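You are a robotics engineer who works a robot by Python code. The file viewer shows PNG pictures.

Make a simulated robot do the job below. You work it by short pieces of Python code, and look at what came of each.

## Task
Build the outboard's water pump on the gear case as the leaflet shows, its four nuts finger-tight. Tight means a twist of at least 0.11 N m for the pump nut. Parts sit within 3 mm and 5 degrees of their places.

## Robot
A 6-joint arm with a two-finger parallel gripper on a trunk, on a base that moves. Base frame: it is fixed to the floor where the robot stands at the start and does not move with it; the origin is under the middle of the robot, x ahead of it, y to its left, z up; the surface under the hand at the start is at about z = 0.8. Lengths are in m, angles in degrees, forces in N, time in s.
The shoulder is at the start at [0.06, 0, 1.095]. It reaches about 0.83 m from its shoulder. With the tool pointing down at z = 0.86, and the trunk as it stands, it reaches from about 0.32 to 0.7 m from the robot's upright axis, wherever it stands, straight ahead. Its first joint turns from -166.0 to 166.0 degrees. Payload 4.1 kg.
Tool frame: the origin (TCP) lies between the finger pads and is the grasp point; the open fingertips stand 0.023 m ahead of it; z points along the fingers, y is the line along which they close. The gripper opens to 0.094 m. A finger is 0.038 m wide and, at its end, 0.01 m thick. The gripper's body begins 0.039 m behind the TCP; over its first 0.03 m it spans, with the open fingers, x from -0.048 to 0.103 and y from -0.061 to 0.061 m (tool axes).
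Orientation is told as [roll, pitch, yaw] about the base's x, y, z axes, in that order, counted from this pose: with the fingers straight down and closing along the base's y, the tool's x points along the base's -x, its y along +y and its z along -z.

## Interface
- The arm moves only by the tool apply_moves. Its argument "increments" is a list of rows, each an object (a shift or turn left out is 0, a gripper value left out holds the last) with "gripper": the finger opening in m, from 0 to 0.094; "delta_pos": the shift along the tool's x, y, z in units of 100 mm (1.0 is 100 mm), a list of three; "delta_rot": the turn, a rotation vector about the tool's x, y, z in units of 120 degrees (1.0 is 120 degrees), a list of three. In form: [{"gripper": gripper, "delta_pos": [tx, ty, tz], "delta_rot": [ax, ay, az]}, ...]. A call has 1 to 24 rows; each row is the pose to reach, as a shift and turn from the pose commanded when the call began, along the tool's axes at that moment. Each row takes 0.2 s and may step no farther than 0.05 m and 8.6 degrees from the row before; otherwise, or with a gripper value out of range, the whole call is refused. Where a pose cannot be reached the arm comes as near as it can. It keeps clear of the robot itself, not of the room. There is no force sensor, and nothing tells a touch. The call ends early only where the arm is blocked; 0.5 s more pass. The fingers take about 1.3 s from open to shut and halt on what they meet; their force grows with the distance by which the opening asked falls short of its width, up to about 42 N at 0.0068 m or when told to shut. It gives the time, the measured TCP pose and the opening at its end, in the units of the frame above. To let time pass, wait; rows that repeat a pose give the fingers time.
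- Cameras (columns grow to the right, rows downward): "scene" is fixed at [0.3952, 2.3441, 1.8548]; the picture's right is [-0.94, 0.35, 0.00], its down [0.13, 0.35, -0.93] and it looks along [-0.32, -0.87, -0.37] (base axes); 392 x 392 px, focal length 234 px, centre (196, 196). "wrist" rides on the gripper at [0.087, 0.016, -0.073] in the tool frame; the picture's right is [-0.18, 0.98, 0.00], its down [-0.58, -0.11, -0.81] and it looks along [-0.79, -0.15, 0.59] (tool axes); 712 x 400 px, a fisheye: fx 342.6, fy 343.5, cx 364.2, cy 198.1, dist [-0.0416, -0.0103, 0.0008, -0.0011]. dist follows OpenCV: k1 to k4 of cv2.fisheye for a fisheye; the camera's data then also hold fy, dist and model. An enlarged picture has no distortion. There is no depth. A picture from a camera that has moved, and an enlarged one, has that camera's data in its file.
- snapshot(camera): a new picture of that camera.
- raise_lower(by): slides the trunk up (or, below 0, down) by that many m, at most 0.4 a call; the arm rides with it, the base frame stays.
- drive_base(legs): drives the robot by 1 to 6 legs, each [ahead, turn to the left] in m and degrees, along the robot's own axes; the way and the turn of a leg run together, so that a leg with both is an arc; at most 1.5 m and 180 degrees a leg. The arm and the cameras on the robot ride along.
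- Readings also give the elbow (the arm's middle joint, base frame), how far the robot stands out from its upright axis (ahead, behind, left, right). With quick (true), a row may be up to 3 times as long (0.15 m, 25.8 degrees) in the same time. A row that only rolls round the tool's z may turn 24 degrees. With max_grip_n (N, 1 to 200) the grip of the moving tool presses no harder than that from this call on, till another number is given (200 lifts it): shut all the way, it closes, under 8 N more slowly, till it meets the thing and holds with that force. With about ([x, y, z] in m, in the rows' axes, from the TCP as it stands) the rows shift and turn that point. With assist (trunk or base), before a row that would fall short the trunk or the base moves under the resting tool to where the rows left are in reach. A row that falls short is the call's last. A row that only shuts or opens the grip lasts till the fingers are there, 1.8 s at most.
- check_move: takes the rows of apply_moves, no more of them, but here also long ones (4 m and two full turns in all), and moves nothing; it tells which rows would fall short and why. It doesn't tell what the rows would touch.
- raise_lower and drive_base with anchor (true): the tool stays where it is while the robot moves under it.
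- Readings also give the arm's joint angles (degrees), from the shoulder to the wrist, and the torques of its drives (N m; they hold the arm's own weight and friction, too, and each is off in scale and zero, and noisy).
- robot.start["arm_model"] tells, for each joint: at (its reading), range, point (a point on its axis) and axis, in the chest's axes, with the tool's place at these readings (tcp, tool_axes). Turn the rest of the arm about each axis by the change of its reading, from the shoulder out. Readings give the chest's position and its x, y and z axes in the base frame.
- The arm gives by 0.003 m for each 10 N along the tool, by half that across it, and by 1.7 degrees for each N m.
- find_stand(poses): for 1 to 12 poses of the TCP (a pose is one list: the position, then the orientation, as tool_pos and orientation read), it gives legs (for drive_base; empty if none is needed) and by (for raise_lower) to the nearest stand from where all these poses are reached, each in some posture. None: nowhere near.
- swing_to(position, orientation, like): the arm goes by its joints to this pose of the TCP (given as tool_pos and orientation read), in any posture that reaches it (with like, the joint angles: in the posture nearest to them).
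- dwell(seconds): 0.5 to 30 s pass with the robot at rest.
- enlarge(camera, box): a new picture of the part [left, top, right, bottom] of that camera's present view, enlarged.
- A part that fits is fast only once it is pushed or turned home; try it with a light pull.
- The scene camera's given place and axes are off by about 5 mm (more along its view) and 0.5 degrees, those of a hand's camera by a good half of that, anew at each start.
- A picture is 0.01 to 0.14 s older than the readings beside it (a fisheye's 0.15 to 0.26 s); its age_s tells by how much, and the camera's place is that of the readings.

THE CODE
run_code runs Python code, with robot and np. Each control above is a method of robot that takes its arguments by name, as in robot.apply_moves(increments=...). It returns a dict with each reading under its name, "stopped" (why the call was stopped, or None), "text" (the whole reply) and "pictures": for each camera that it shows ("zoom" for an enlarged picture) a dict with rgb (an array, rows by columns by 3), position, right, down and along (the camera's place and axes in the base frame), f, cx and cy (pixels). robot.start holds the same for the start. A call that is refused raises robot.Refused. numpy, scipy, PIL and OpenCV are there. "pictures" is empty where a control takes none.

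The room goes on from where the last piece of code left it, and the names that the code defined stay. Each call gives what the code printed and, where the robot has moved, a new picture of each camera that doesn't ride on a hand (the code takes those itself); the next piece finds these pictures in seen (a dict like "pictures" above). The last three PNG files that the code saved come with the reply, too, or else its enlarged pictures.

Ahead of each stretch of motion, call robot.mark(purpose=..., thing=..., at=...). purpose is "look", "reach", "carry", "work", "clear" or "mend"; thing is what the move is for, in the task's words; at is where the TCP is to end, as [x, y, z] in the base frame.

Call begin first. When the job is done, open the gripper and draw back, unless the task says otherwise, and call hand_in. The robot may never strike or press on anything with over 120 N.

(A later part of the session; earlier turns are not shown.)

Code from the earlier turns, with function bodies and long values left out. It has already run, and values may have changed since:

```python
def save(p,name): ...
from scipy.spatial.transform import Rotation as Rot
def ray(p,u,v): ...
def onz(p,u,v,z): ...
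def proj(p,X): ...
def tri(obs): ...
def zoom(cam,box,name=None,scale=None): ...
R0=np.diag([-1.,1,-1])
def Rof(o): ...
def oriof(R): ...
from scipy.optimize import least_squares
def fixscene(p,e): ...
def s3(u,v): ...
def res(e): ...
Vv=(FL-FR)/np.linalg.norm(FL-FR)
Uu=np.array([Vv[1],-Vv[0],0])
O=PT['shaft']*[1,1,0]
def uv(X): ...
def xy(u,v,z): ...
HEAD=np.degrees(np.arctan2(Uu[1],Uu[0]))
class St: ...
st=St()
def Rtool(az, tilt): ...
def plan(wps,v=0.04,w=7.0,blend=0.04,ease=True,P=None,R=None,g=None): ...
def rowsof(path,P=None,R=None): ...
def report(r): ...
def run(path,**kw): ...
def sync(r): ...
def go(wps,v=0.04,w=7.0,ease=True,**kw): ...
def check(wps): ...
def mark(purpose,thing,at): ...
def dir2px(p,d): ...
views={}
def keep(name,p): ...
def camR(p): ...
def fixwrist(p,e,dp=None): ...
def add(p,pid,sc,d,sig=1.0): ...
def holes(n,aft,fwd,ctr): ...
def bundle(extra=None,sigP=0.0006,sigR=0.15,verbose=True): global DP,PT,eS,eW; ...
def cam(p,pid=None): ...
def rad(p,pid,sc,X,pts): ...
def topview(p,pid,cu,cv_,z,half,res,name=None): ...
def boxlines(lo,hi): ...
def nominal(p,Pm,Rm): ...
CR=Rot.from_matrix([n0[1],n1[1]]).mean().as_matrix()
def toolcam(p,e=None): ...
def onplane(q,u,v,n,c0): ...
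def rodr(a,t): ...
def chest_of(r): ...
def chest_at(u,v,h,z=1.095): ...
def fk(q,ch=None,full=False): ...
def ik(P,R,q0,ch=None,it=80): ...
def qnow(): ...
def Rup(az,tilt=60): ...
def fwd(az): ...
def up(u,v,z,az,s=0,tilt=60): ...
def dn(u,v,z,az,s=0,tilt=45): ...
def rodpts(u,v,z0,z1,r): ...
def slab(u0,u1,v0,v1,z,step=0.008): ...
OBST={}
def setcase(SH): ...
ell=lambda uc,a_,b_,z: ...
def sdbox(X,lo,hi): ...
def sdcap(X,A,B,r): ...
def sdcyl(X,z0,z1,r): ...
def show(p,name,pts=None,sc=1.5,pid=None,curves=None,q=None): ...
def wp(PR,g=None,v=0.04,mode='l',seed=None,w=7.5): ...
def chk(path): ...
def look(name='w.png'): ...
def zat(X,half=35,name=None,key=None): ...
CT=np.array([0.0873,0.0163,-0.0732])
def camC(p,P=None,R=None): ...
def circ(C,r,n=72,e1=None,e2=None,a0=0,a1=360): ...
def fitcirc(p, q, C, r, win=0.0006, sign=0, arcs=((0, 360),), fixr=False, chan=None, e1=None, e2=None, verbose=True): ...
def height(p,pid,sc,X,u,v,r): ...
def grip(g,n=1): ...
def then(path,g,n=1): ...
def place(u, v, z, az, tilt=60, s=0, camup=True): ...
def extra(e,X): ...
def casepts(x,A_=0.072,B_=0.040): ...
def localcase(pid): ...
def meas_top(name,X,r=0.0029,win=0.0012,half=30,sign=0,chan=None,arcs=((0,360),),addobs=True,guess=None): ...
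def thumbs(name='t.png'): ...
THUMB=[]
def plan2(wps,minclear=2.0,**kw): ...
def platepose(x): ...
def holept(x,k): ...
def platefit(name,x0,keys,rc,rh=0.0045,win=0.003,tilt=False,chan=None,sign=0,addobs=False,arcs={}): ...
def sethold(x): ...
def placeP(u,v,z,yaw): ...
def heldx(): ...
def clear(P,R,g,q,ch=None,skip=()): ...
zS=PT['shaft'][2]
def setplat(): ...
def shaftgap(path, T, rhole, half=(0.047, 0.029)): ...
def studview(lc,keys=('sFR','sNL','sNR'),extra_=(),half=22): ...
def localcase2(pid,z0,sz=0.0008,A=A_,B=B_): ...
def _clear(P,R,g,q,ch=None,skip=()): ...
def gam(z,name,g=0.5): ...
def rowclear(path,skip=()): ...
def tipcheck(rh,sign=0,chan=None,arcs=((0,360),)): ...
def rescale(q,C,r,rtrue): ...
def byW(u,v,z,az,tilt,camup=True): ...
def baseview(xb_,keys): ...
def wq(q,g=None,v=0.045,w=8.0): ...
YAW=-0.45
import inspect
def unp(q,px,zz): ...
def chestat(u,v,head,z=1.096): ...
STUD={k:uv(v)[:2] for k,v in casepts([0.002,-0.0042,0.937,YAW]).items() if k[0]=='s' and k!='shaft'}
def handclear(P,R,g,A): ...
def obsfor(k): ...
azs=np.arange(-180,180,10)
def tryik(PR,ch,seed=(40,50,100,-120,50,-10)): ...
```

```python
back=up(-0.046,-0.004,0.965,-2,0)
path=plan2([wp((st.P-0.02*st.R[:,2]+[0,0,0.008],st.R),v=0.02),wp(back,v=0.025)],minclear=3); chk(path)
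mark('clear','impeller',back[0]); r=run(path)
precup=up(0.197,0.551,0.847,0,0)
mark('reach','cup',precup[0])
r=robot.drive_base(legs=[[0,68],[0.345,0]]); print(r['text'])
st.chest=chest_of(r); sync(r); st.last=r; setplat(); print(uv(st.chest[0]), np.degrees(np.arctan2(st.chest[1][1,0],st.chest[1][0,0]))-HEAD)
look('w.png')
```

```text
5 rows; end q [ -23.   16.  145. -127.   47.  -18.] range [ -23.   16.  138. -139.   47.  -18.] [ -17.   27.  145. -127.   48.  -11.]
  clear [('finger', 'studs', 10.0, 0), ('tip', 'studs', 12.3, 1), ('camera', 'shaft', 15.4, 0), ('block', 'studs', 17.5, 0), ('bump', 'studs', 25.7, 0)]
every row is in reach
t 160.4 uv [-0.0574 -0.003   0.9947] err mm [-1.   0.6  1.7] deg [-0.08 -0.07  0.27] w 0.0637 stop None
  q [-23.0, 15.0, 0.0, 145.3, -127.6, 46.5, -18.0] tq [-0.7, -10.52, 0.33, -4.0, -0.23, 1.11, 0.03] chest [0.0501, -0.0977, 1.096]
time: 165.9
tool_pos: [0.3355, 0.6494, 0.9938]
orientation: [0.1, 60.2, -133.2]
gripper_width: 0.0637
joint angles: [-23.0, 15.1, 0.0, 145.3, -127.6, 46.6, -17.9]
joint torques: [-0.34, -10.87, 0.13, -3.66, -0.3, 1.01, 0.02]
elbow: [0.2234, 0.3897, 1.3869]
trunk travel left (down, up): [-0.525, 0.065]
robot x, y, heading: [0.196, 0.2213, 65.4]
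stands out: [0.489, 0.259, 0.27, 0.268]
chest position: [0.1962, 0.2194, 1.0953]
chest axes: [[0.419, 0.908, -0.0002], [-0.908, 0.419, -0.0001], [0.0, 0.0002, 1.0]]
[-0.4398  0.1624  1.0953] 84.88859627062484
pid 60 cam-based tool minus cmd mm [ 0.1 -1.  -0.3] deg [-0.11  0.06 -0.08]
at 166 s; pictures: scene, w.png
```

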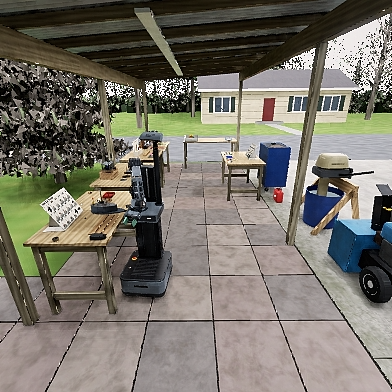

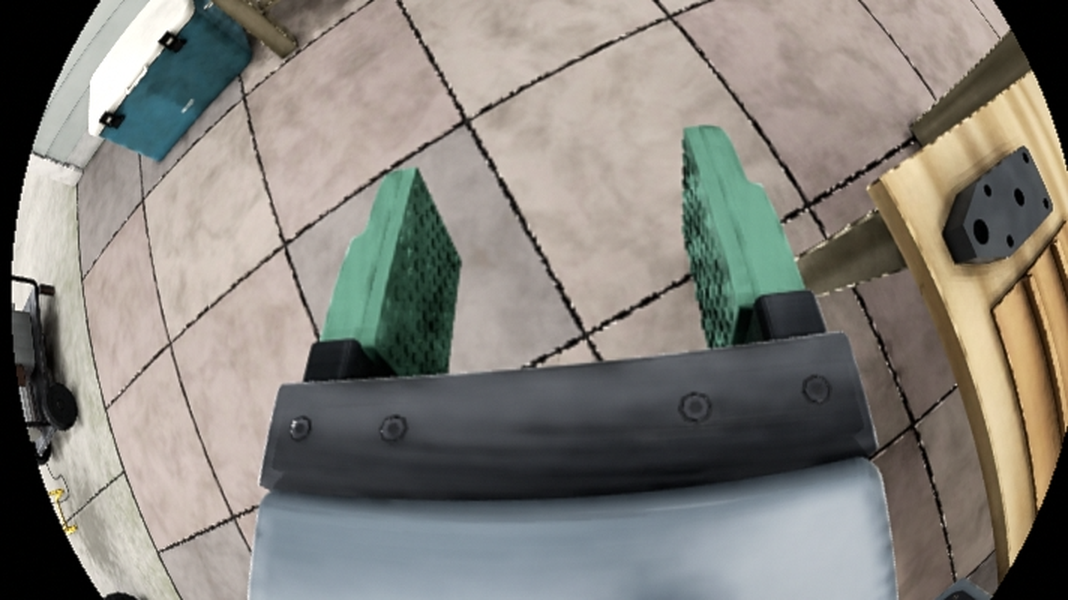

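```python
path=plan2([wp(up(0.15,0.56,0.885,3,0),0.066,v=0.046,mode='j',seed=np.array([48,62,72,-105,31,-50.])),wp(precup,0.066,v=0.03)],minclear=10); chk(path)
r=run(path); look('w.png')
z=zat(xy(0.197,0.551,0.817),85,key='cup_pre'); gam(z,'z1.png',1)
```

```text
19 rows; end q [  50.   69.   65. -105.   31.  -53.] range [ -21.   16.   65. -128.   31.  -53.] [  50.   69.  144. -105.   46.  -18.]
  clear [('tip', 'cup', 26.5, 18), ('finger', 'cup', 39.4, 18), ('tip', 'bench', 49.2, 18), ('bump', 'bench', 55.1, 18), ('bump', 'cup', 56.6, 18)]
every row is in reach
t 170.1 uv [0.1877 0.5491 0.8744] err mm [ 1.1 -1.9 -0.6] deg [-0.07  0.24  0.  ] w 0.0656 stop None
  q [49.9, 69.0, 0.0, 65.3, -105.2, 31.0, -53.2] tq [-0.58, -23.59, 0.38, -6.54, -0.47, 0.63, 0.09] chest [0.196, 0.2192, 1.0944]
pid 61 cam-based tool minus cmd mm [ 0.8 -2.2 -2. ] deg [-0.12  0.22 -0.05]
at 170 s; pictures: scene, w.png, z1.png
```

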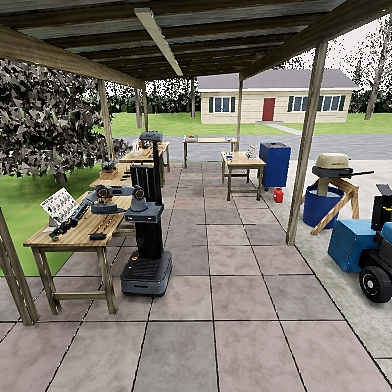

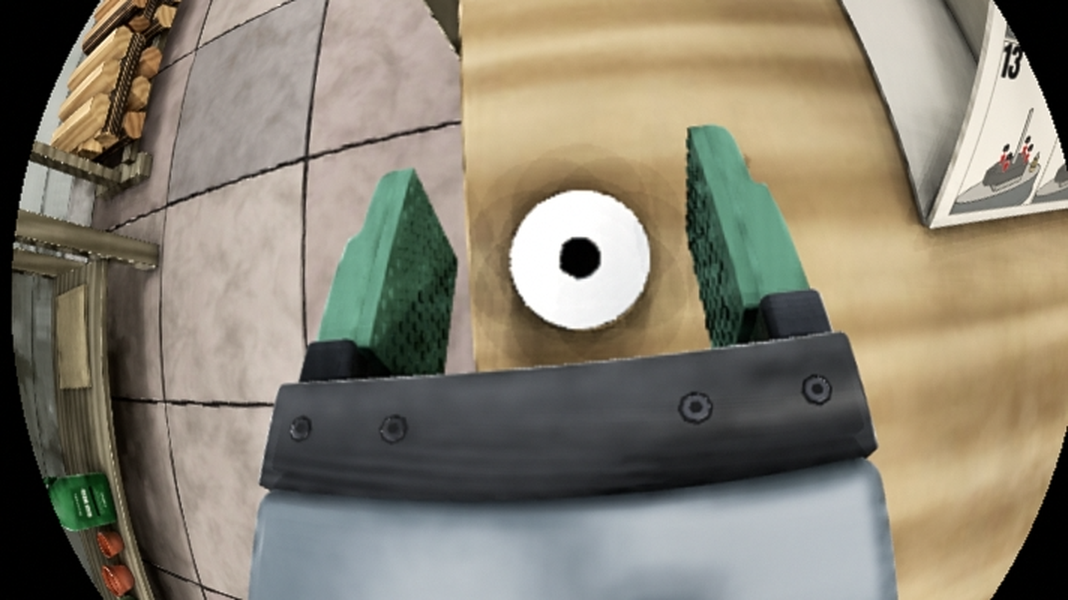

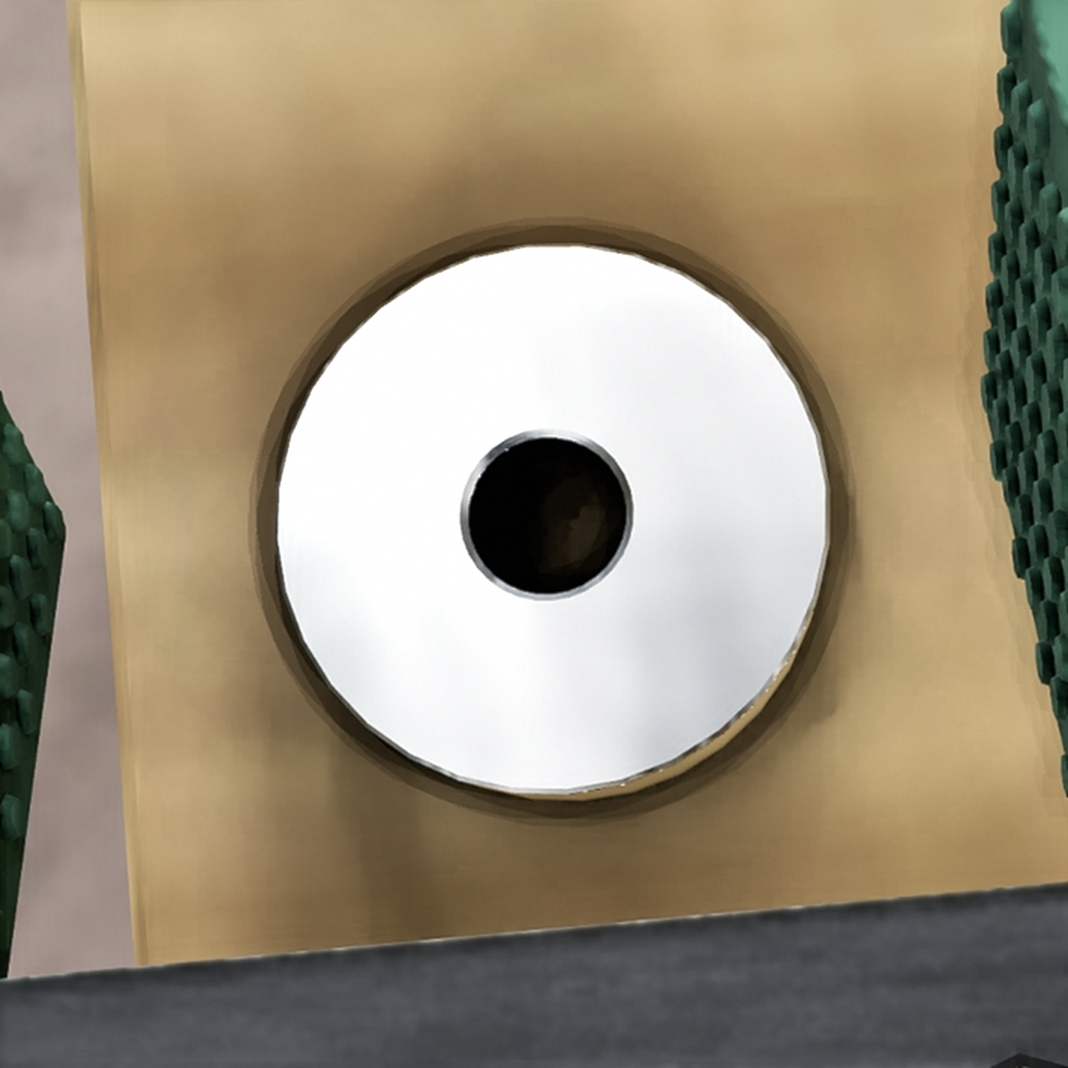

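```python
z=views['cup_pre']; q=camC(z); k=712/1068
c=unp(q,np.array([547,515])*k,0.820)[0]
Cc,rc_=fitcirc(z,q,c,0.0235,win=0.0012,sign=-1,chan=[0,0,1]); Chh,rh_=fitcirc(z,q,c,0.0075,win=0.0005,sign=1,chan=[0,0,1])
cc=uv(Cc); Pg=up(cc[0],cc[1],0.820-0.010,0,-0.001)
path=plan2([wp(Pg,0.060,v=0.015)],skip=('cup',),minclear=1)
mark('reach','cup',Pg[0]); r=run(path); look('w.png')
z=zat(Cc,95,key='cup_low'); q=camC(z)
Cc2,rc2=fitcirc(z,q,Cc,rc_,win=0.002,sign=-1,chan=[0,0,1]); show(z,'z1.png',q=q,curves=[circ(Cc2,rc2,72)])
h1=camC(views['cup_pre'])['position'][2]; h2=q['position'][2]
# radius scales with distance: r1*(h1-zt)/(h1-.82)=r2*(h2-zt)/(h2-.82)
a,b=rc_/(h1-0.82),rc2/(h2-0.82); zt=(a*h1-b*h2)/(a-b); print('top',zt,'dia',2000*a*(h1-zt))
```

```text
circle [198.82 550.97 820.  ] dia 46.87 n 113 mad mm 0.035
circle [198.78 550.95 820.  ] dia 14.84 n 111 mad mm 0.015
5 rows; end q [  50.   75.   60. -107.   31.  -51.] range [  50.   70.   60. -107.   31.  -53.] [  50.   75.   64. -105.   31.  -51.]
  clear [('tip', 'bench', 12.2, 4), ('bump', 'bench', 18.1, 4), ('body', 'bench', 32.6, 4), ('wrist', 'hous', 96.2, 4), ('tip', 'leaflet', 105.2, 3)]
t 171.6 uv [0.1895 0.5498 0.8369] err mm [ 0.1 -1.2 -1.1] deg [-0.07  0.24  0.  ] w 0.0597 stop None
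  q [50.0, 75.0, 0.0, 60.5, -107.1, 31.2, -51.0] tq [-0.27, -23.86, 0.29, -6.55, -0.51, 0.71, 0.05] chest [0.196, 0.2193, 1.0944]
pid 62 cam-based tool minus cmd mm [ 0.1 -1.4 -0.2] deg [-0.24  0.29 -0.16]
circle [198.17 550.86 820.  ] dia 46.51 n 120 mad mm 0.033
top 0.815221566365078 dia 48.188415489997354
at 172 s; pictures: scene, w.png, z1.png
```

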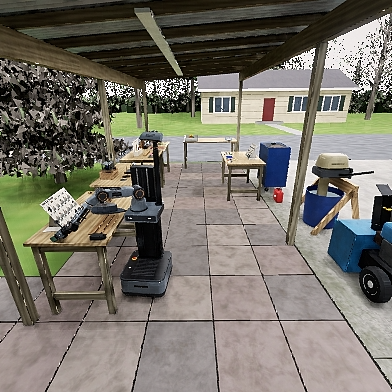

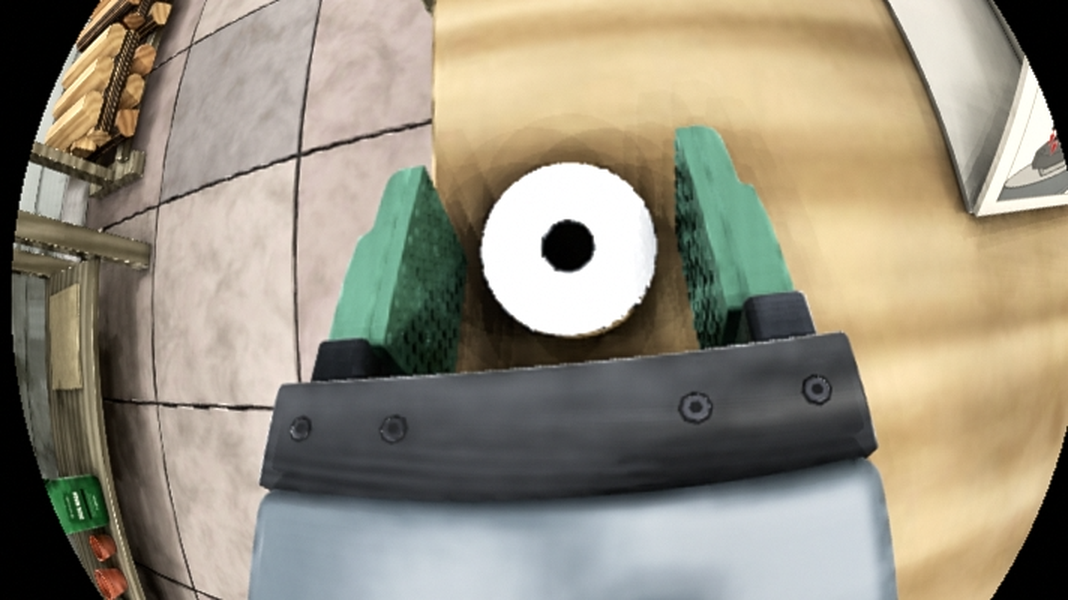

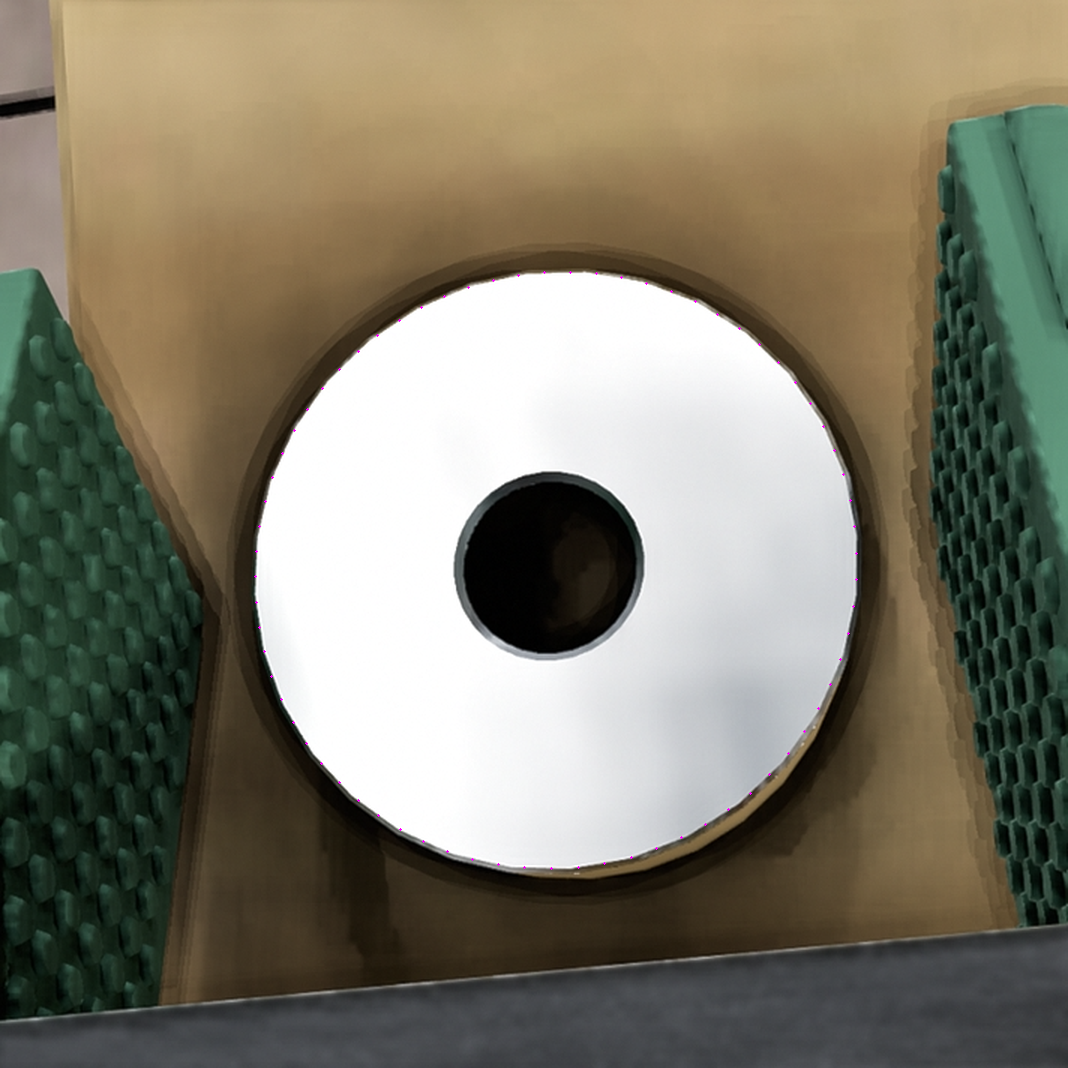

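```python
r=run(grip(0.044)); look('w.png')
z=zat(Cc,95,key='cup_grip'); q=camC(z)
Cc2,rc2=fitcirc(z,q,Cc2,rc2,win=0.001,sign=-1,chan=[0,0,1]); Ch2,rh2=fitcirc(z,q,Cc2,0.0074,win=0.0004,sign=1,chan=[0,0,1]);  show(z,'z1.png',q=q,curves=[circ(Cc2,rc2,72),circ(Cc2-[0,0,0.021],0.024,72)])
zoom('scene',[44,226,68,250],'s.png',2)
```

```text
t 172.1 uv [0.1896 0.5486 0.8378] err mm [ 0.2 -2.4 -0.2] deg [-0.07  0.24  0.  ] w 0.0474 stop None
  q [50.0, 74.9, 0.0, 60.5, -107.0, 31.2, -51.1] tq [-0.36, -23.16, 0.17, -6.13, -0.24, 0.53, -0.01] chest [0.196, 0.2193, 1.0945]
pid 63 cam-based tool minus cmd mm [ 1.  -2.1  0.3] deg [-0.15  0.23  0.02]
circle [198.07 550.88 820.  ] dia 46.42 n 112 mad mm 0.027
circle [198.03 550.88 820.  ] dia 14.71 n 120 mad mm 0.014
at 172 s; pictures: scene, w.png, z1.png, s.png
```

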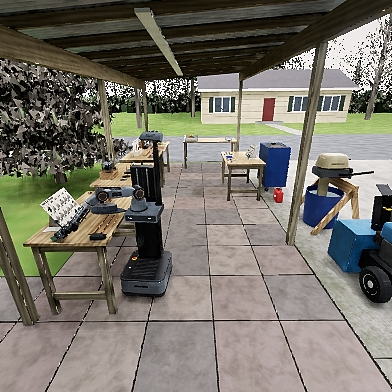

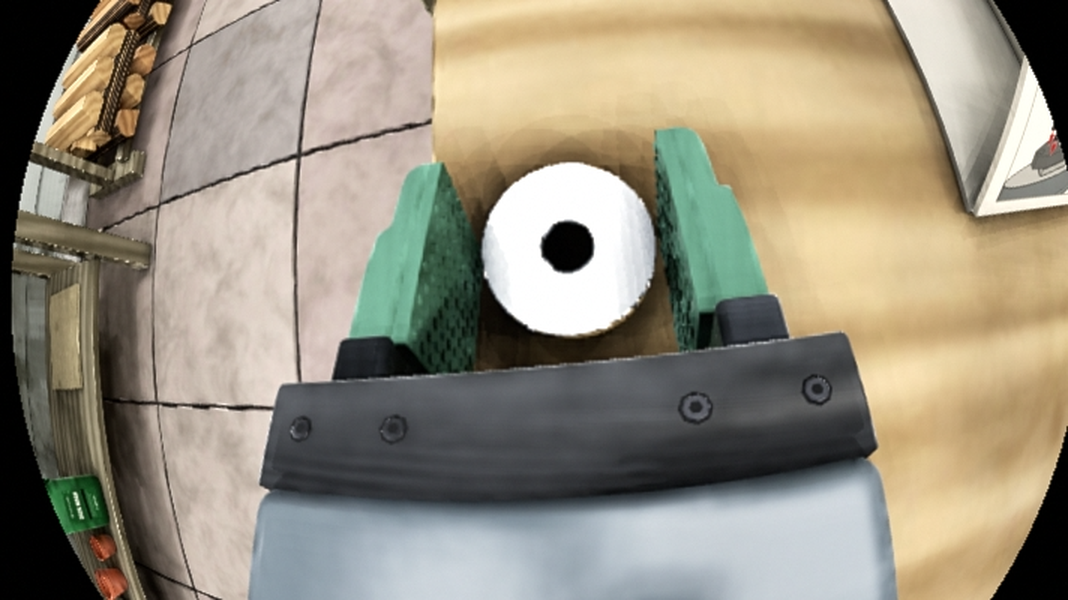

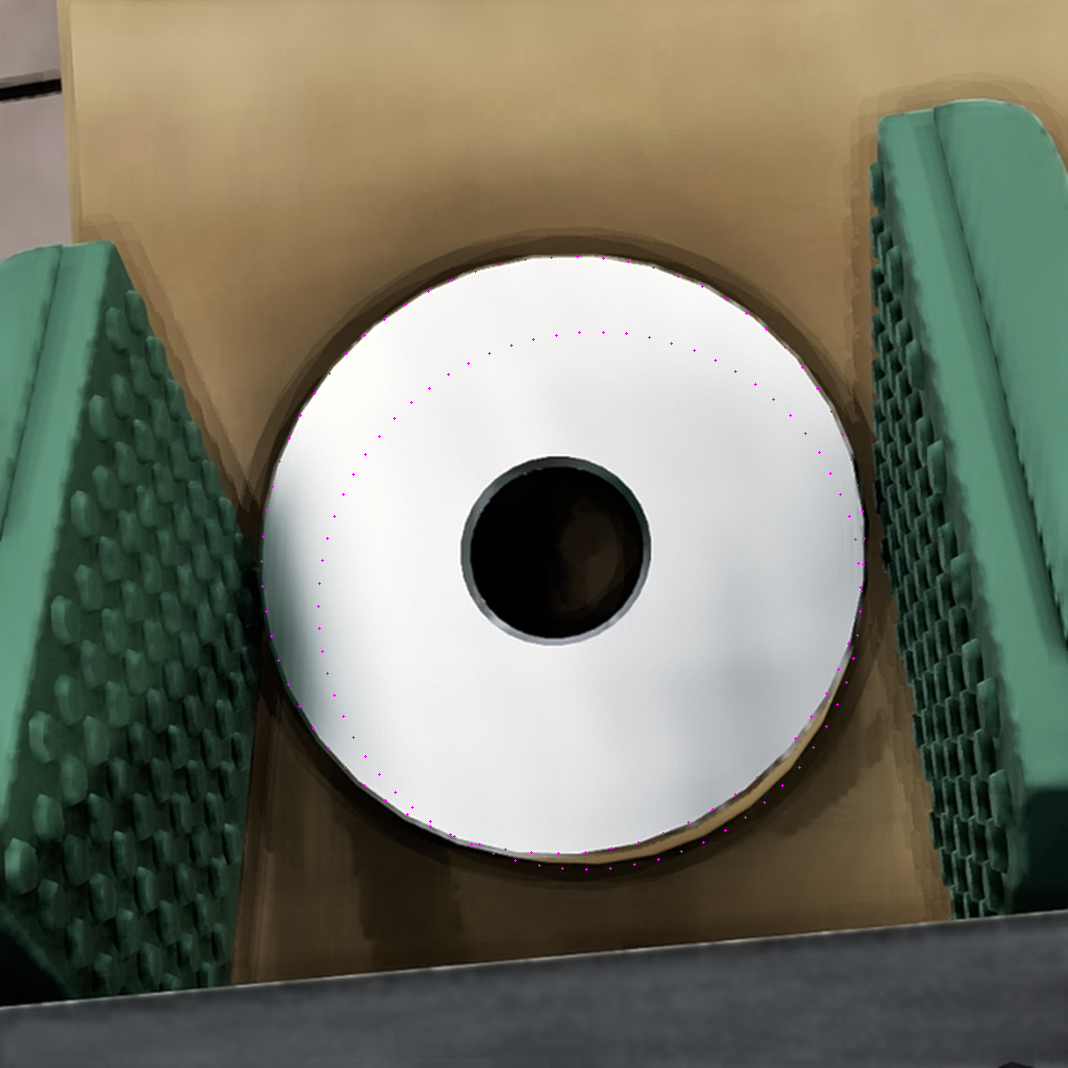

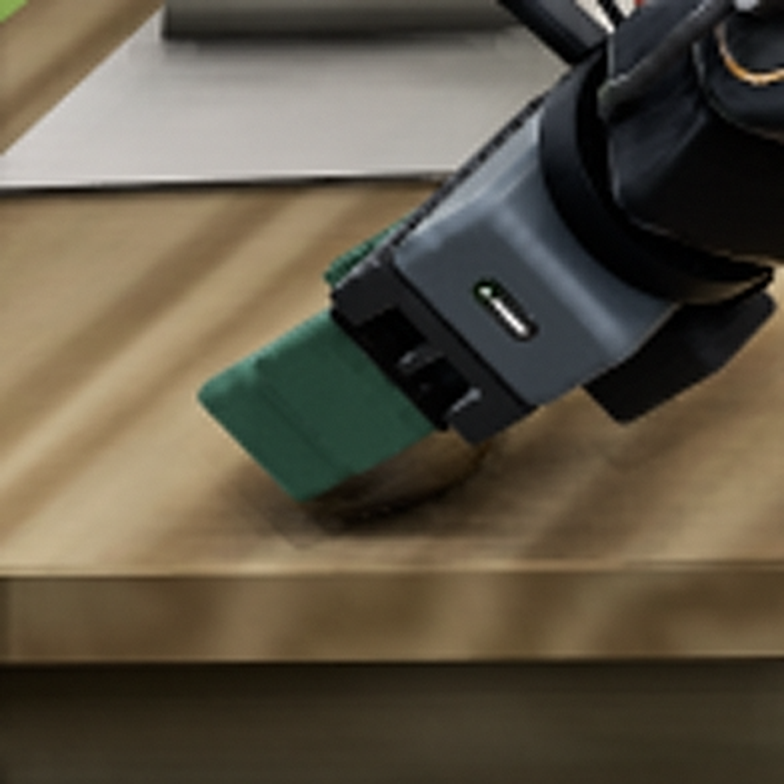

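```python
cp=q['position']; Ct=cp+(Cc2-cp)*(0.8185-cp[2])/(0.820-cp[2])
sethold(np.r_[uv(Ct),0,0,0]); OBST.pop('cup'); st.box=((-0.022,-0.022,-0.020),(0.022,0.022,0)); st.boxskip=('shaft',)
AC=-53.5
Pe=placeP(0.002,-0.0042,zS+0.007,AC)
path=plan2([wp((st.P+[0,0,0.04],st.R),v=0.028),wp(placeP(0.07,0.33,1.0,-20),v=0.047,mode='j'),wp(placeP(0.0,0.05,zS+0.04,-50),v=0.047,mode='j'),wp(placeP(0.002,-0.0042,zS+0.037,AC),v=0.03),wp(Pe,v=0.014)],minclear=3)
rowclear(path); print(shaftgap(path,0.020,0.021,(0.024,0.024))); chk(path)
for zt in (0.93,0.92,0.9135,0.912):
    for az in (-51,-52,-53,-54,-55,-56):
        P,R=placeP(0.002,-0.0042,zt,az); q_,e=ik(P,R,np.array([100,35,126,-133,46,-16.])); print(zt,az,_clear(P,R,0.0474,q_)[:2],_clear(P,R,0.051,q_)[:2])
```

```text
21 rows; end q [ 101.   11.  125. -105.   33.  -51.] range [  50.    5.   61. -109.   31.  -60.] [101.  74. 127. -96.  40. -40.]
  clear [('tip', 'shaft', 16.0, 20), ('tip', 'bench', 19.5, 0), ('finger', 'shaft', 24.5, 20), ('bump', 'bench', 25.4, 0), ('body', 'bench', 39.9, 0)]
7:20tip-bench 19:39tip-bench 33:66tip-bench 42:78par-leafl 45:70par-leafl 45:88par-leafl 45:111par-leafl 45:142par-leafl 43:168par-leafl 43:184par-leafl 45:194par-leafl 45:175tip-shaft 45:134tip-shaft 45:94tip-shaft 45:61tip-shaft 38:41tip-shaft 30:32tip-shaft 18:27tip-shaft 12:21tip-shaft 9:17tip-shaft 4:16tip-shaft
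11.4
every row is in reach
0.93 -51 [(2.7, 'tip', 'studs'), (4.0, 'finger', 'studs')] [(0.9, 'tip', 'studs'), (3.3, 'finger', 'studs')]
0.93 -52 [(2.8, 'tip', 'studs'), (4.6, 'finger', 'studs')] [(1.0, 'tip', 'studs'), (3.9, 'finger', 'studs')]
0.93 -53 [(2.9, 'tip', 'studs'), (5.2, 'finger', 'studs')] [(1.1, 'tip', 'studs'), (4.5, 'finger', 'studs')]
0.93 -54 [(2.9, 'tip', 'studs'), (5.8, 'finger', 'studs')] [(1.1, 'tip', 'studs'), (5.2, 'finger', 'studs')]
0.93 -55 [(3.0, 'tip', 'studs'), (5.2, 'finger', 'studs')] [(1.2, 'tip', 'studs'), (5.8, 'finger', 'studs')]
0.93 -56 [(3.1, 'tip', 'studs'), (4.7, 'finger', 'studs')] [(1.3, 'tip', 'studs'), (5.8, 'finger', 'studs')]
0.92 -51 [(0.3, 'finger', 'studs'), (2.7, 'tip', 'studs')] [(-1.1, 'finger', 'studs'), (0.9, 'tip', 'studs')]
0.92 -52 [(0.8, 'finger', 'studs'), (2.8, 'tip', 'studs')] [(-0.6, 'finger', 'studs'), (1.0, 'tip', 'studs')]
0.92 -53 [(1.2, 'finger', 'studs'), (2.9, 'tip', 'studs')] [(-0.0, 'finger', 'studs'), (1.1, 'tip', 'studs')]
0.92 -54 [(1.7, 'finger', 'studs'), (2.7, 'block', 'studs')] [(0.5, 'finger', 'studs'), (1.1, 'tip', 'studs')]
0.92 -55 [(1.4, 'finger', 'studs'), (2.2, 'block', 'studs')] [(1.1, 'finger', 'studs'), (1.2, 'tip', 'studs')]
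0.92 -56 [(0.8, 'finger', 'studs'), (1.8, 'block', 'studs')] [(1.3, 'tip', 'studs'), (1.7, 'finger', 'studs')]
0.9135 -51 [(-0.1, 'finger', 'studs'), (2.7, 'tip', 'studs')] [(-1.9, 'finger', 'studs'), (0.9, 'tip', 'studs')]
0.9135 -52 [(-0.0, 'finger', 'studs'), (2.8, 'tip', 'studs')] [(-1.8, 'finger', 'studs'), (1.0, 'tip', 'studs')]
0.9135 -53 [(0.1, 'finger', 'studs'), (2.8, 'block', 'studs')] [(-1.7, 'finger', 'studs'), (1.1, 'tip', 'studs')]
0.9135 -54 [(0.3, 'finger', 'studs'), (2.1, 'block', 'studs')] [(-1.5, 'finger', 'studs'), (1.1, 'tip', 'studs')]
0.9135 -55 [(0.5, 'finger', 'studs'), (1.4, 'block', 'studs')] [(-1.2, 'finger', 'studs'), (1.2, 'tip', 'studs')]
0.9135 -56 [(0.8, 'block', 'studs'), (0.8, 'finger', 'studs')] [(-0.8, 'finger', 'studs'), (1.3, 'tip', 'studs')]
0.912 -51 [(-0.1, 'finger', 'studs'), (2.7, 'tip', 'studs')] [(-1.9, 'finger', 'studs'), (0.9, 'tip', 'studs')]
0.912 -52 [(-0.0, 'finger', 'studs'), (2.8, 'tip', 'studs')] [(-1.8, 'finger', 'studs'), (1.0, 'tip', 'studs')]
0.912 -53 [(0.1, 'finger', 'studs'), (2.8, 'block', 'studs')] [(-1.7, 'finger', 'studs'), (1.1, 'tip', 'studs')]
0.912 -54 [(0.2, 'finger', 'studs'), (2.1, 'block', 'studs')] [(-1.6, 'finger', 'studs'), (1.1, 'tip', 'studs')]
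0.912 -55 [(0.3, 'finger', 'studs'), (1.4, 'block', 'studs')] [(-1.4, 'finger', 'studs'), (1.2, 'tip', 'studs')]
0.912 -56 [(0.5, 'finger', 'studs'), (0.8, 'block', 'studs')] [(-1.2, 'finger', 'studs'), (1.3, 'tip', 'studs')]
at 172 s; pictures: scene
```

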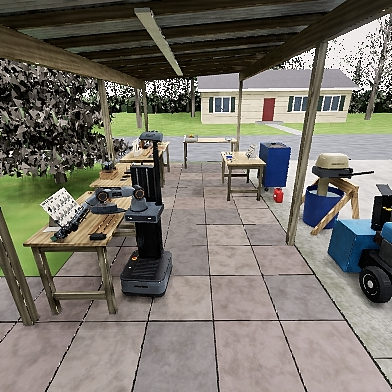

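```python
AC=-55
Pe=placeP(0.002,-0.0042,zS+0.007,AC)
path=plan2([wp((st.P+[0,0,0.04],st.R),v=0.028),wp(placeP(0.07,0.33,1.0,-20),v=0.047,mode='j'),wp(placeP(0.0,0.05,zS+0.04,-52),v=0.047,mode='j'),wp(placeP(0.002,-0.0042,zS+0.037,AC),v=0.03),wp(Pe,v=0.014)],minclear=3)
print(shaftgap(path,0.020,0.021,(0.024,0.024)))
mark('carry','cup',placeP(0.002,-0.0042,0.922,AC)[0]); r=run(path); look('w.png')
H=st.P+st.R@st.hold
z=zat(H-[0,0,0.003],40,key='cup_top'); q=camC(z)
Ch2,rh2=fitcirc(z,q,H,0.00745,win=0.0004,sign=1,chan=[0,0,1])
show(z,'z1.png',q=q,curves=[circ(Ch2,rh2,36),circ(xy(0.002,-0.0042,zS-0.001),0.00446,60)])
```

```text
21 rows; end q [ 100.   11.  125. -103.   35.  -51.] range [  50.    5.   61. -109.   31.  -60.] [100.  74. 126. -94.  40. -40.]
  clear [('tip', 'shaft', 15.9, 20), ('tip', 'bench', 19.5, 0), ('finger', 'shaft', 24.5, 20), ('bump', 'bench', 25.4, 0), ('body', 'bench', 39.9, 0)]
11.4
t 176.6 uv [-0.0026  0.0026  1.0908] err mm [ 0.6 -0.6  1.2] deg [-0.03  0.1   0.29] w 0.0468 stop None
  q [100.3, 10.9, 0.0, 124.8, -103.1, 34.3, -52.0] tq [-0.22, -13.02, -0.23, -6.2, -0.5, 0.75, 0.0] chest [0.196, 0.2193, 1.0944]
pid 64 cam-based tool minus cmd mm [ 0.2 -0.1 -0.3] deg [0.11 0.07 0.19]
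circle [   2.11   -4.15 1070.17] dia 14.89 n 67 mad mm 0.008
at 177 s; pictures: scene, w.png, z1.png
```

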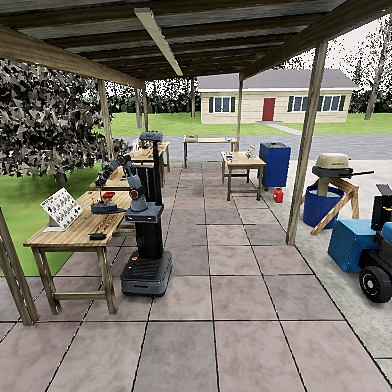

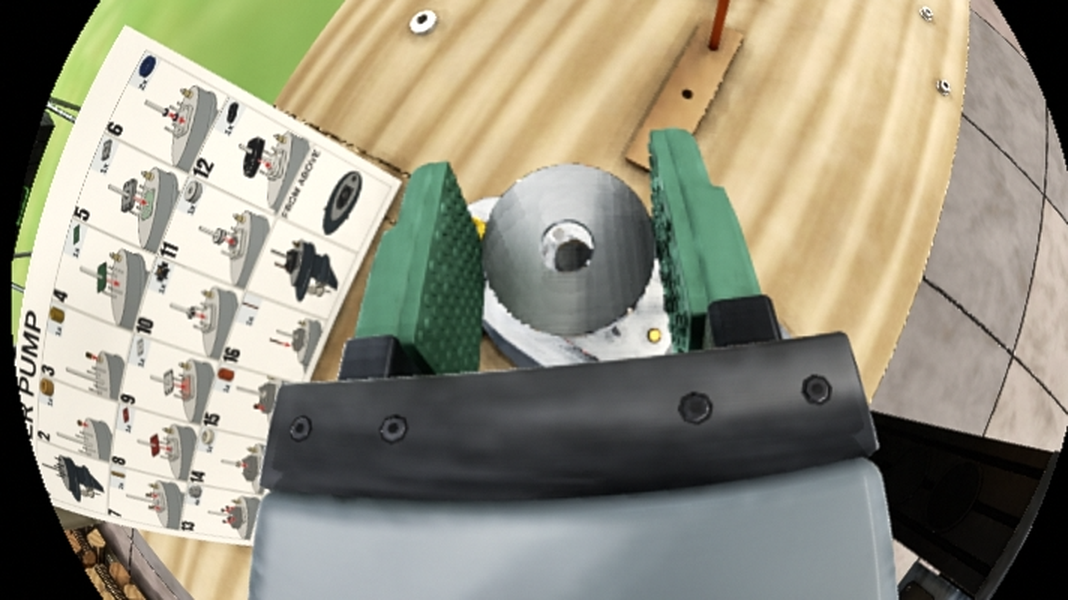

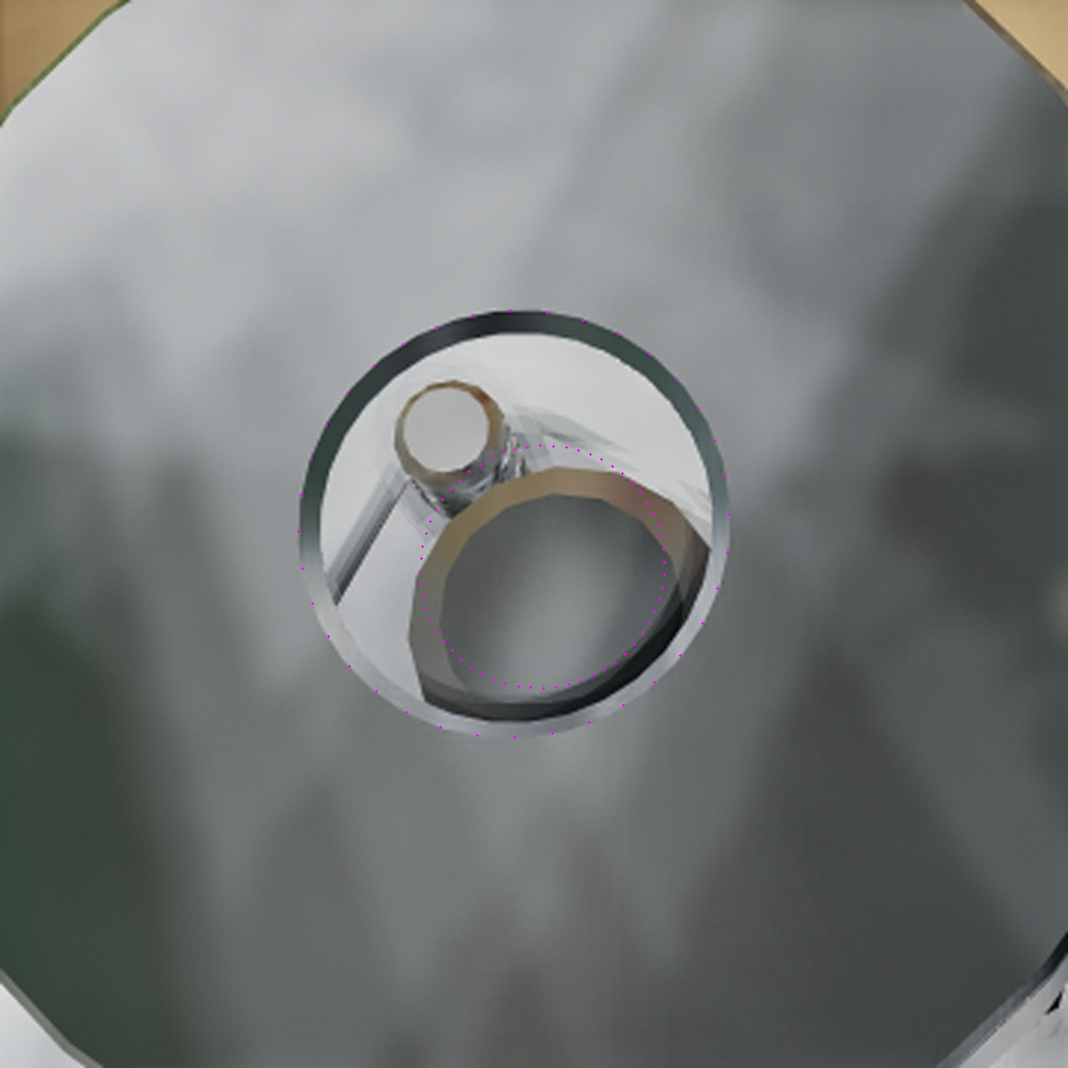

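```python
k=712/1068
pts=np.array([[441,600],[447,565],[463,538],[490,517],[520,503],[560,494],[605,498],[640,517],[664,545],[678,590],[442,640]])*k
X=unp(q,pts,zS-0.001); U=np.array([uv(x) for x in X])
s=least_squares(lambda x:(np.hypot(U[:,0]-x[0],U[:,1]-x[1])-0.00446)*1e3,[0.002,-0.004]); print(s.x*1000,s.fun.round(2))
print('stud',uv(unp(q,np.array([446,430])*k,0.937)[0])*1000, STUD)
sB=s.x
```

```text
[ 0.5858 -3.0079] [-0.07  0.08  0.1  -0.03 -0.11 -0.07  0.05  0.07  0.03 -0.11 -0.06]
stud [ 36.6364 -23.4    937.    ] {'sNR': array([-0.0342, -0.0239]), 'sNL': array([-0.0338,  0.0161]), 'sFR': array([ 0.0378, -0.0245]), 'sFL': array([0.0382, 0.0155])}
at 177 s; pictures: none, as the robot has not moved
```

```python
def shiftobs(du,dv,keys=('shaft','rod','studs','case','stack','dowA','dowF')):
    d=du*Uu+dv*Vv
    for k in keys:
        if k in OBST: OBST[k]=[(x+d[0],y+d[1],z_,r_) for x,y,z_,r_ in OBST[k]]
print('studs obst centre',uv(np.array(OBST['studs'])[:,:3].mean(0)))
c_=uv(np.array(OBST['studs'])[:,:3].mean(0)); shiftobs(0.0006-c_[0],-0.0031-c_[1])
sethold(np.r_[uv(Ch2),AC,0,0]); st.boxskip=('shaft','studs','dowA','dowF','stack','case')
path=plan2([wp(placeP(0.0006,-0.003,zS+0.005,AC),v=0.003),wp(placeP(0.0006,-0.003,zS-0.004,AC),v=0.006),wp(placeP(0.0004,-0.003,0.962,AC),v=0.03),wp(placeP(0.0004,-0.003,0.949,AC),v=0.012)],minclear=1.5)
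r=run(path); look('w.png')
THUMB.clear(); lc=casepts([0.0004,-0.003,0.937,YAW])
for kk in ('sFR','sNL'): meas_top(kk,lc[kk],r=0.00293,win=0.0015,half=30,addobs=False)
thumbs()
```

```text
studs obst centre [ 0.0013 -0.0038  0.9037]
9 rows; end q [ 100.   29.  127. -126.   43.  -22.] range [ 100.   11.  125. -126.   35.  -51.] [ 100.   29.  127. -103.   43.  -22.]
  clear [('tip', 'studs', 6.9, 8), ('tip', 'shaft', 15.7, 6), ('finger', 'shaft', 15.7, 6), ('camera', 'shaft', 20.9, 8), ('body', 'shaft', 24.0, 5)]
t 178.7 uv [-0.0052  0.004   0.9694] err mm [-0.3 -0.3  0.9] deg [-0.12  0.07  0.19] w 0.0468 stop None
  q [100.3, 28.9, 0.0, 127.1, -126.6, 43.2, -22.2] tq [0.12, -15.47, 0.37, -3.53, 0.05, 0.92, -0.04] chest [0.1963, 0.2191, 1.0944]
pid 65 cam-based tool minus cmd mm [ 1.2  0.1 -0. ] deg [0.02 0.1  0.28]
sFR [ 35.02 -23.65 937.  ] dia 5.7 moved [-1.22 -0.37]
sNL [-34.93  15.83 937.  ] dia 5.87 moved [ 0.51 -1.45]
at 179 s; pictures: scene, w.png, t.png
```

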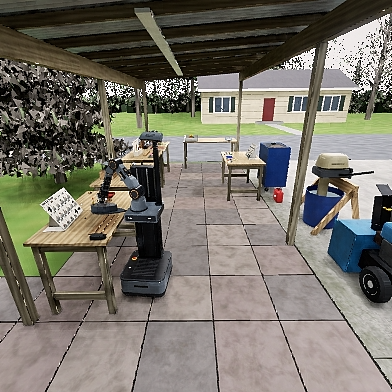

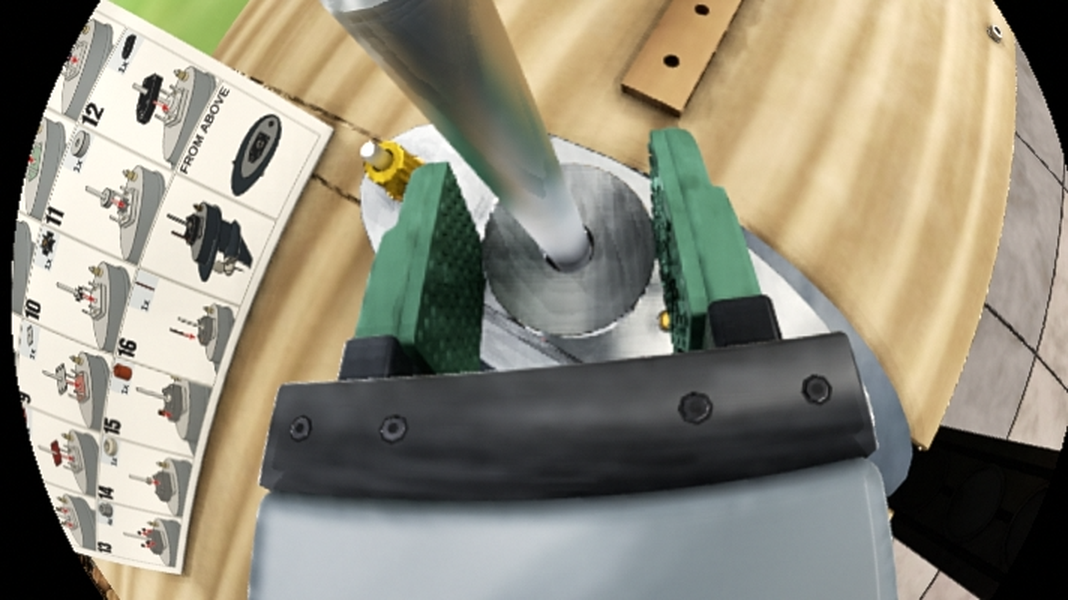

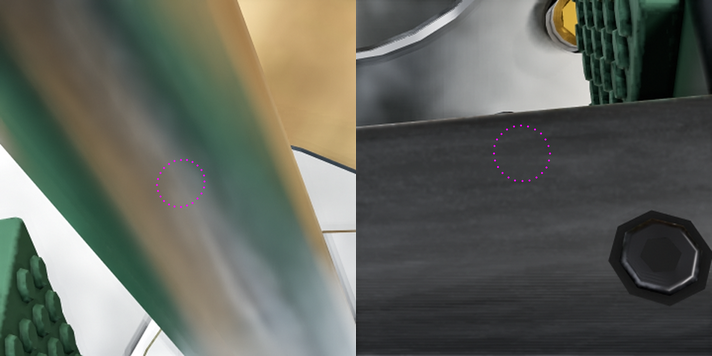

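```python
H=st.P+st.R@st.hold
z=zat(H,34,key='cup_mid'); q=camC(z)
def cylsil(q,c0,r,z0,z1,n=30):
    d=(c0-q['position'])[:2]; D=np.linalg.norm(d); a=np.arctan2(d[1],d[0]); b=np.arccos(r/D); out=[]
    for s_ in(-1,1):
        t=a+np.pi+s_*b; out+=[[c0[0]+r*np.cos(t),c0[1]+r*np.sin(t),zz] for zz in np.linspace(z0,z1,n)]
    return np.array(out)
show(z,'z1.png',q=q,curves=[circ(H,0.00745,48),circ(H-[0,0,0.0005],0.007,48),cylsil(q,H,0.00575,H[2],H[2]+0.03)])
THUMB.clear(); meas_top('rod',lc['rod'],r=0.003,win=0.002,half=24,addobs=False); thumbs()
```

```text
rod [ 91.92  -4.82 922.56] dia 5.91 moved [-0.21 -1.1 ]
at 179 s; pictures: z1.png, t.png
```

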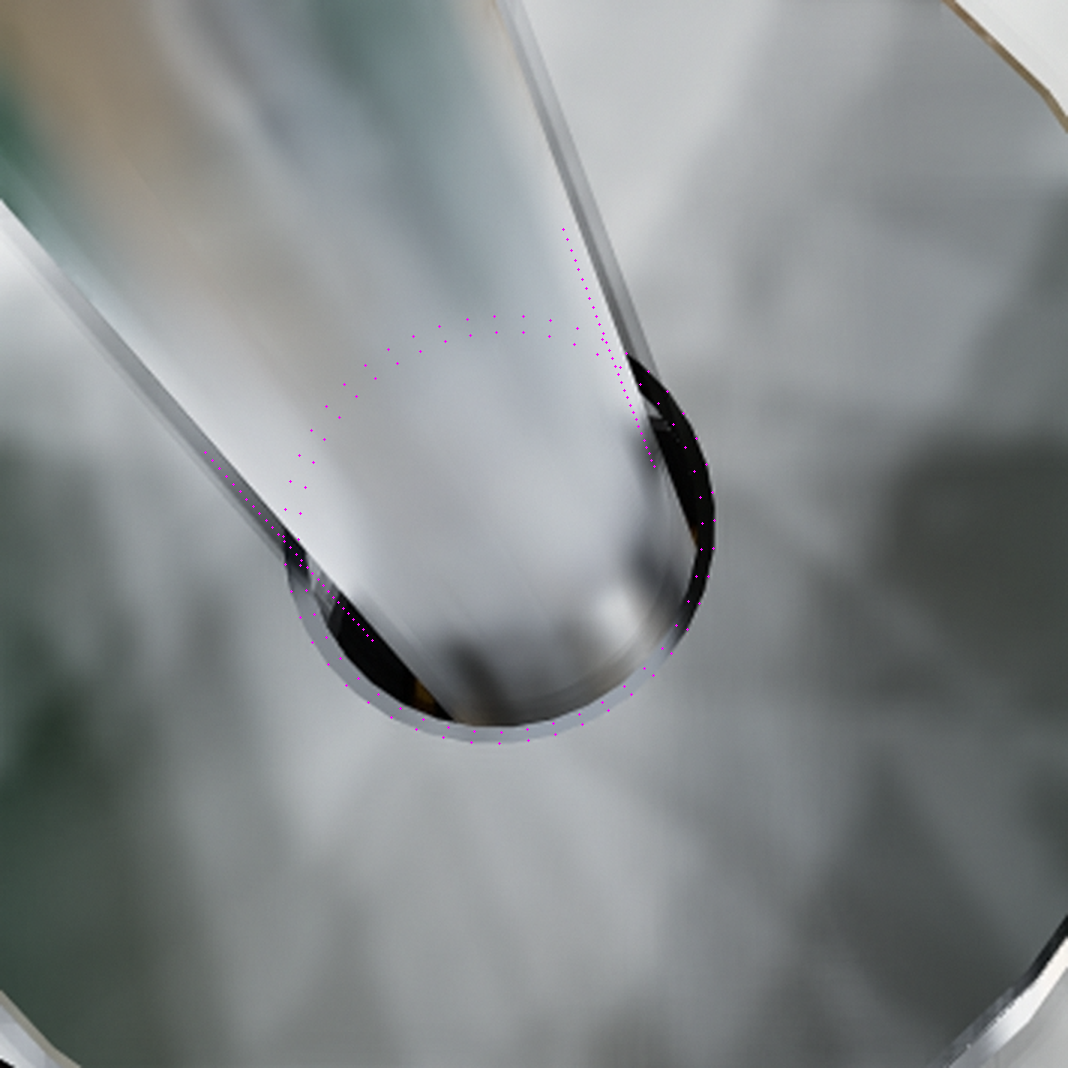

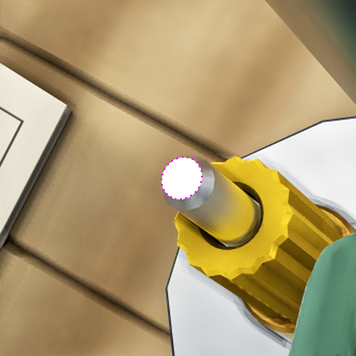

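```python
shiftobs(-0.0004,-0.0004)
print(st.last['joint torques'])
path=plan2([wp(placeP(0.0002,-0.0035,0.936,AC),v=0.008),wp(placeP(0.0002,-0.0035,0.9225,AC),v=0.005)],minclear=0.8)
r=run(path); look('w.png'); zoom('scene',[96,194,116,214],'s.png',2)
H=st.P+st.R@st.hold
z=zat(H,95,key='cup_in'); q=camC(z)
show(z,'z1.png',q=q,curves=[circ(H,0.00745,48),circ(H,0.0235,72),cylsil(q,H,0.00575,H[2],H[2]+0.03)])
```

```text
[0.12, -15.47, 0.37, -3.53, 0.05, 0.92, -0.04]
7 rows; end q [ 100.   34.  126. -129.   46.  -18.] range [ 100.   30.  126. -129.   44.  -22.] [ 100.   34.  127. -126.   46.  -18.]
  clear [('finger', 'studs', 0.2, 6), ('block', 'studs', 2.5, 6), ('tip', 'studs', 4.8, 3), ('camera', 'shaft', 8.0, 4), ('body', 'studs', 14.0, 6)]
Traceback (most recent call last):
  File "code132", line 3, in <module>
    path=plan2([wp(placeP(0.0002,-0.0035,0.936,AC),v=0.008),wp(placeP(0.0002,-0.0035,0.9225,AC),v=0.005)],minclear=0.8)
  File "code28", line 18, in plan2
    assert not bad,bad
           ^^^^^^^
AssertionError: [(('finger', 'studs'), (0.2, 6))]
at 179 s; pictures: none, as the robot has not moved
```

```python
print(st.hold*1000); A=np.array(OBST['studs']); print([ (uv(a[:3])*1000).round(1) for a in A[A[:,2]>0.935]],A[0,3])
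def setstuds(u,v,yaw=YAW):
    lc=casepts([u,v,0.937,yaw]); OBST['studs']=[(*lc[k][:2],zz,0.004) for k in('sNR','sNL','sFR','sFL') for zz in np.arange(0.934,0.87,-0.002)]
setstuds(0.0002,-0.0035)
for zt in (0.926,0.924,0.922,0.92):
    for az in (-52,-53,-54,-55):
        P,R=placeP(0.0002,-0.0035,zt,az); q_,e=ik(P,R,np.array([100,35,126,-133,46,-16.])); print(zt,az,_clear(P,R,0.047,q_)[:2],_clear(P,R,0.051,q_)[:2])
```

```text
[-12.3464  -0.1749  17.5244]
[array([-35.8, -23.5, 935.5]), array([-35.8,  16.5, 935.5]), array([ 36.2, -23.5, 935.5]), array([ 36.2,  16.5, 935.5])] 0.004
0.926 -52 [(3.0, 'tip', 'studs'), (3.7, 'finger', 'studs')] [(1.0, 'tip', 'studs'), (2.9, 'finger', 'studs')]
0.926 -53 [(3.1, 'tip', 'studs'), (4.3, 'finger', 'studs')] [(1.1, 'tip', 'studs'), (3.6, 'finger', 'studs')]
0.926 -54 [(3.2, 'tip', 'studs'), (4.4, 'finger', 'studs')] [(1.2, 'tip', 'studs'), (4.2, 'finger', 'studs')]
0.926 -55 [(3.3, 'tip', 'studs'), (3.8, 'finger', 'studs')] [(1.3, 'tip', 'studs'), (4.8, 'finger', 'studs')]
0.924 -52 [(2.8, 'finger', 'studs'), (3.0, 'tip', 'studs')] [(1.0, 'tip', 'studs'), (2.0, 'finger', 'studs')]
0.924 -53 [(3.1, 'tip', 'studs'), (3.4, 'finger', 'studs')] [(1.1, 'tip', 'studs'), (2.6, 'finger', 'studs')]
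0.924 -54 [(3.2, 'tip', 'studs'), (3.4, 'finger', 'studs')] [(1.2, 'tip', 'studs'), (3.2, 'finger', 'studs')]
0.924 -55 [(2.8, 'finger', 'studs'), (3.3, 'tip', 'studs')] [(1.3, 'tip', 'studs'), (3.8, 'finger', 'studs')]
0.922 -52 [(2.0, 'finger', 'studs'), (3.0, 'tip', 'studs')] [(1.0, 'finger', 'studs'), (1.0, 'tip', 'studs')]
0.922 -53 [(2.6, 'finger', 'studs'), (3.1, 'tip', 'studs')] [(1.1, 'tip', 'studs'), (1.6, 'finger', 'studs')]
0.922 -54 [(2.8, 'finger', 'studs'), (3.2, 'tip', 'studs')] [(1.2, 'tip', 'studs'), (2.3, 'finger', 'studs')]
0.922 -55 [(2.1, 'finger', 'studs'), (3.3, 'tip', 'studs')] [(1.3, 'tip', 'studs'), (2.9, 'finger', 'studs')]
0.92 -52 [(1.3, 'finger', 'studs'), (3.0, 'tip', 'studs')] [(0.1, 'finger', 'studs'), (1.0, 'tip', 'studs')]
0.92 -53 [(1.8, 'finger', 'studs'), (3.1, 'tip', 'studs')] [(0.7, 'finger', 'studs'), (1.1, 'tip', 'studs')]
0.92 -54 [(2.3, 'finger', 'studs'), (3.2, 'tip', 'studs')] [(1.2, 'tip', 'studs'), (1.3, 'finger', 'studs')]
0.92 -55 [(1.9, 'finger', 'studs'), (3.3, 'tip', 'studs')] [(1.3, 'tip', 'studs'), (1.9, 'finger', 'studs')]
at 179 s; pictures: none, as the robot has not moved
```

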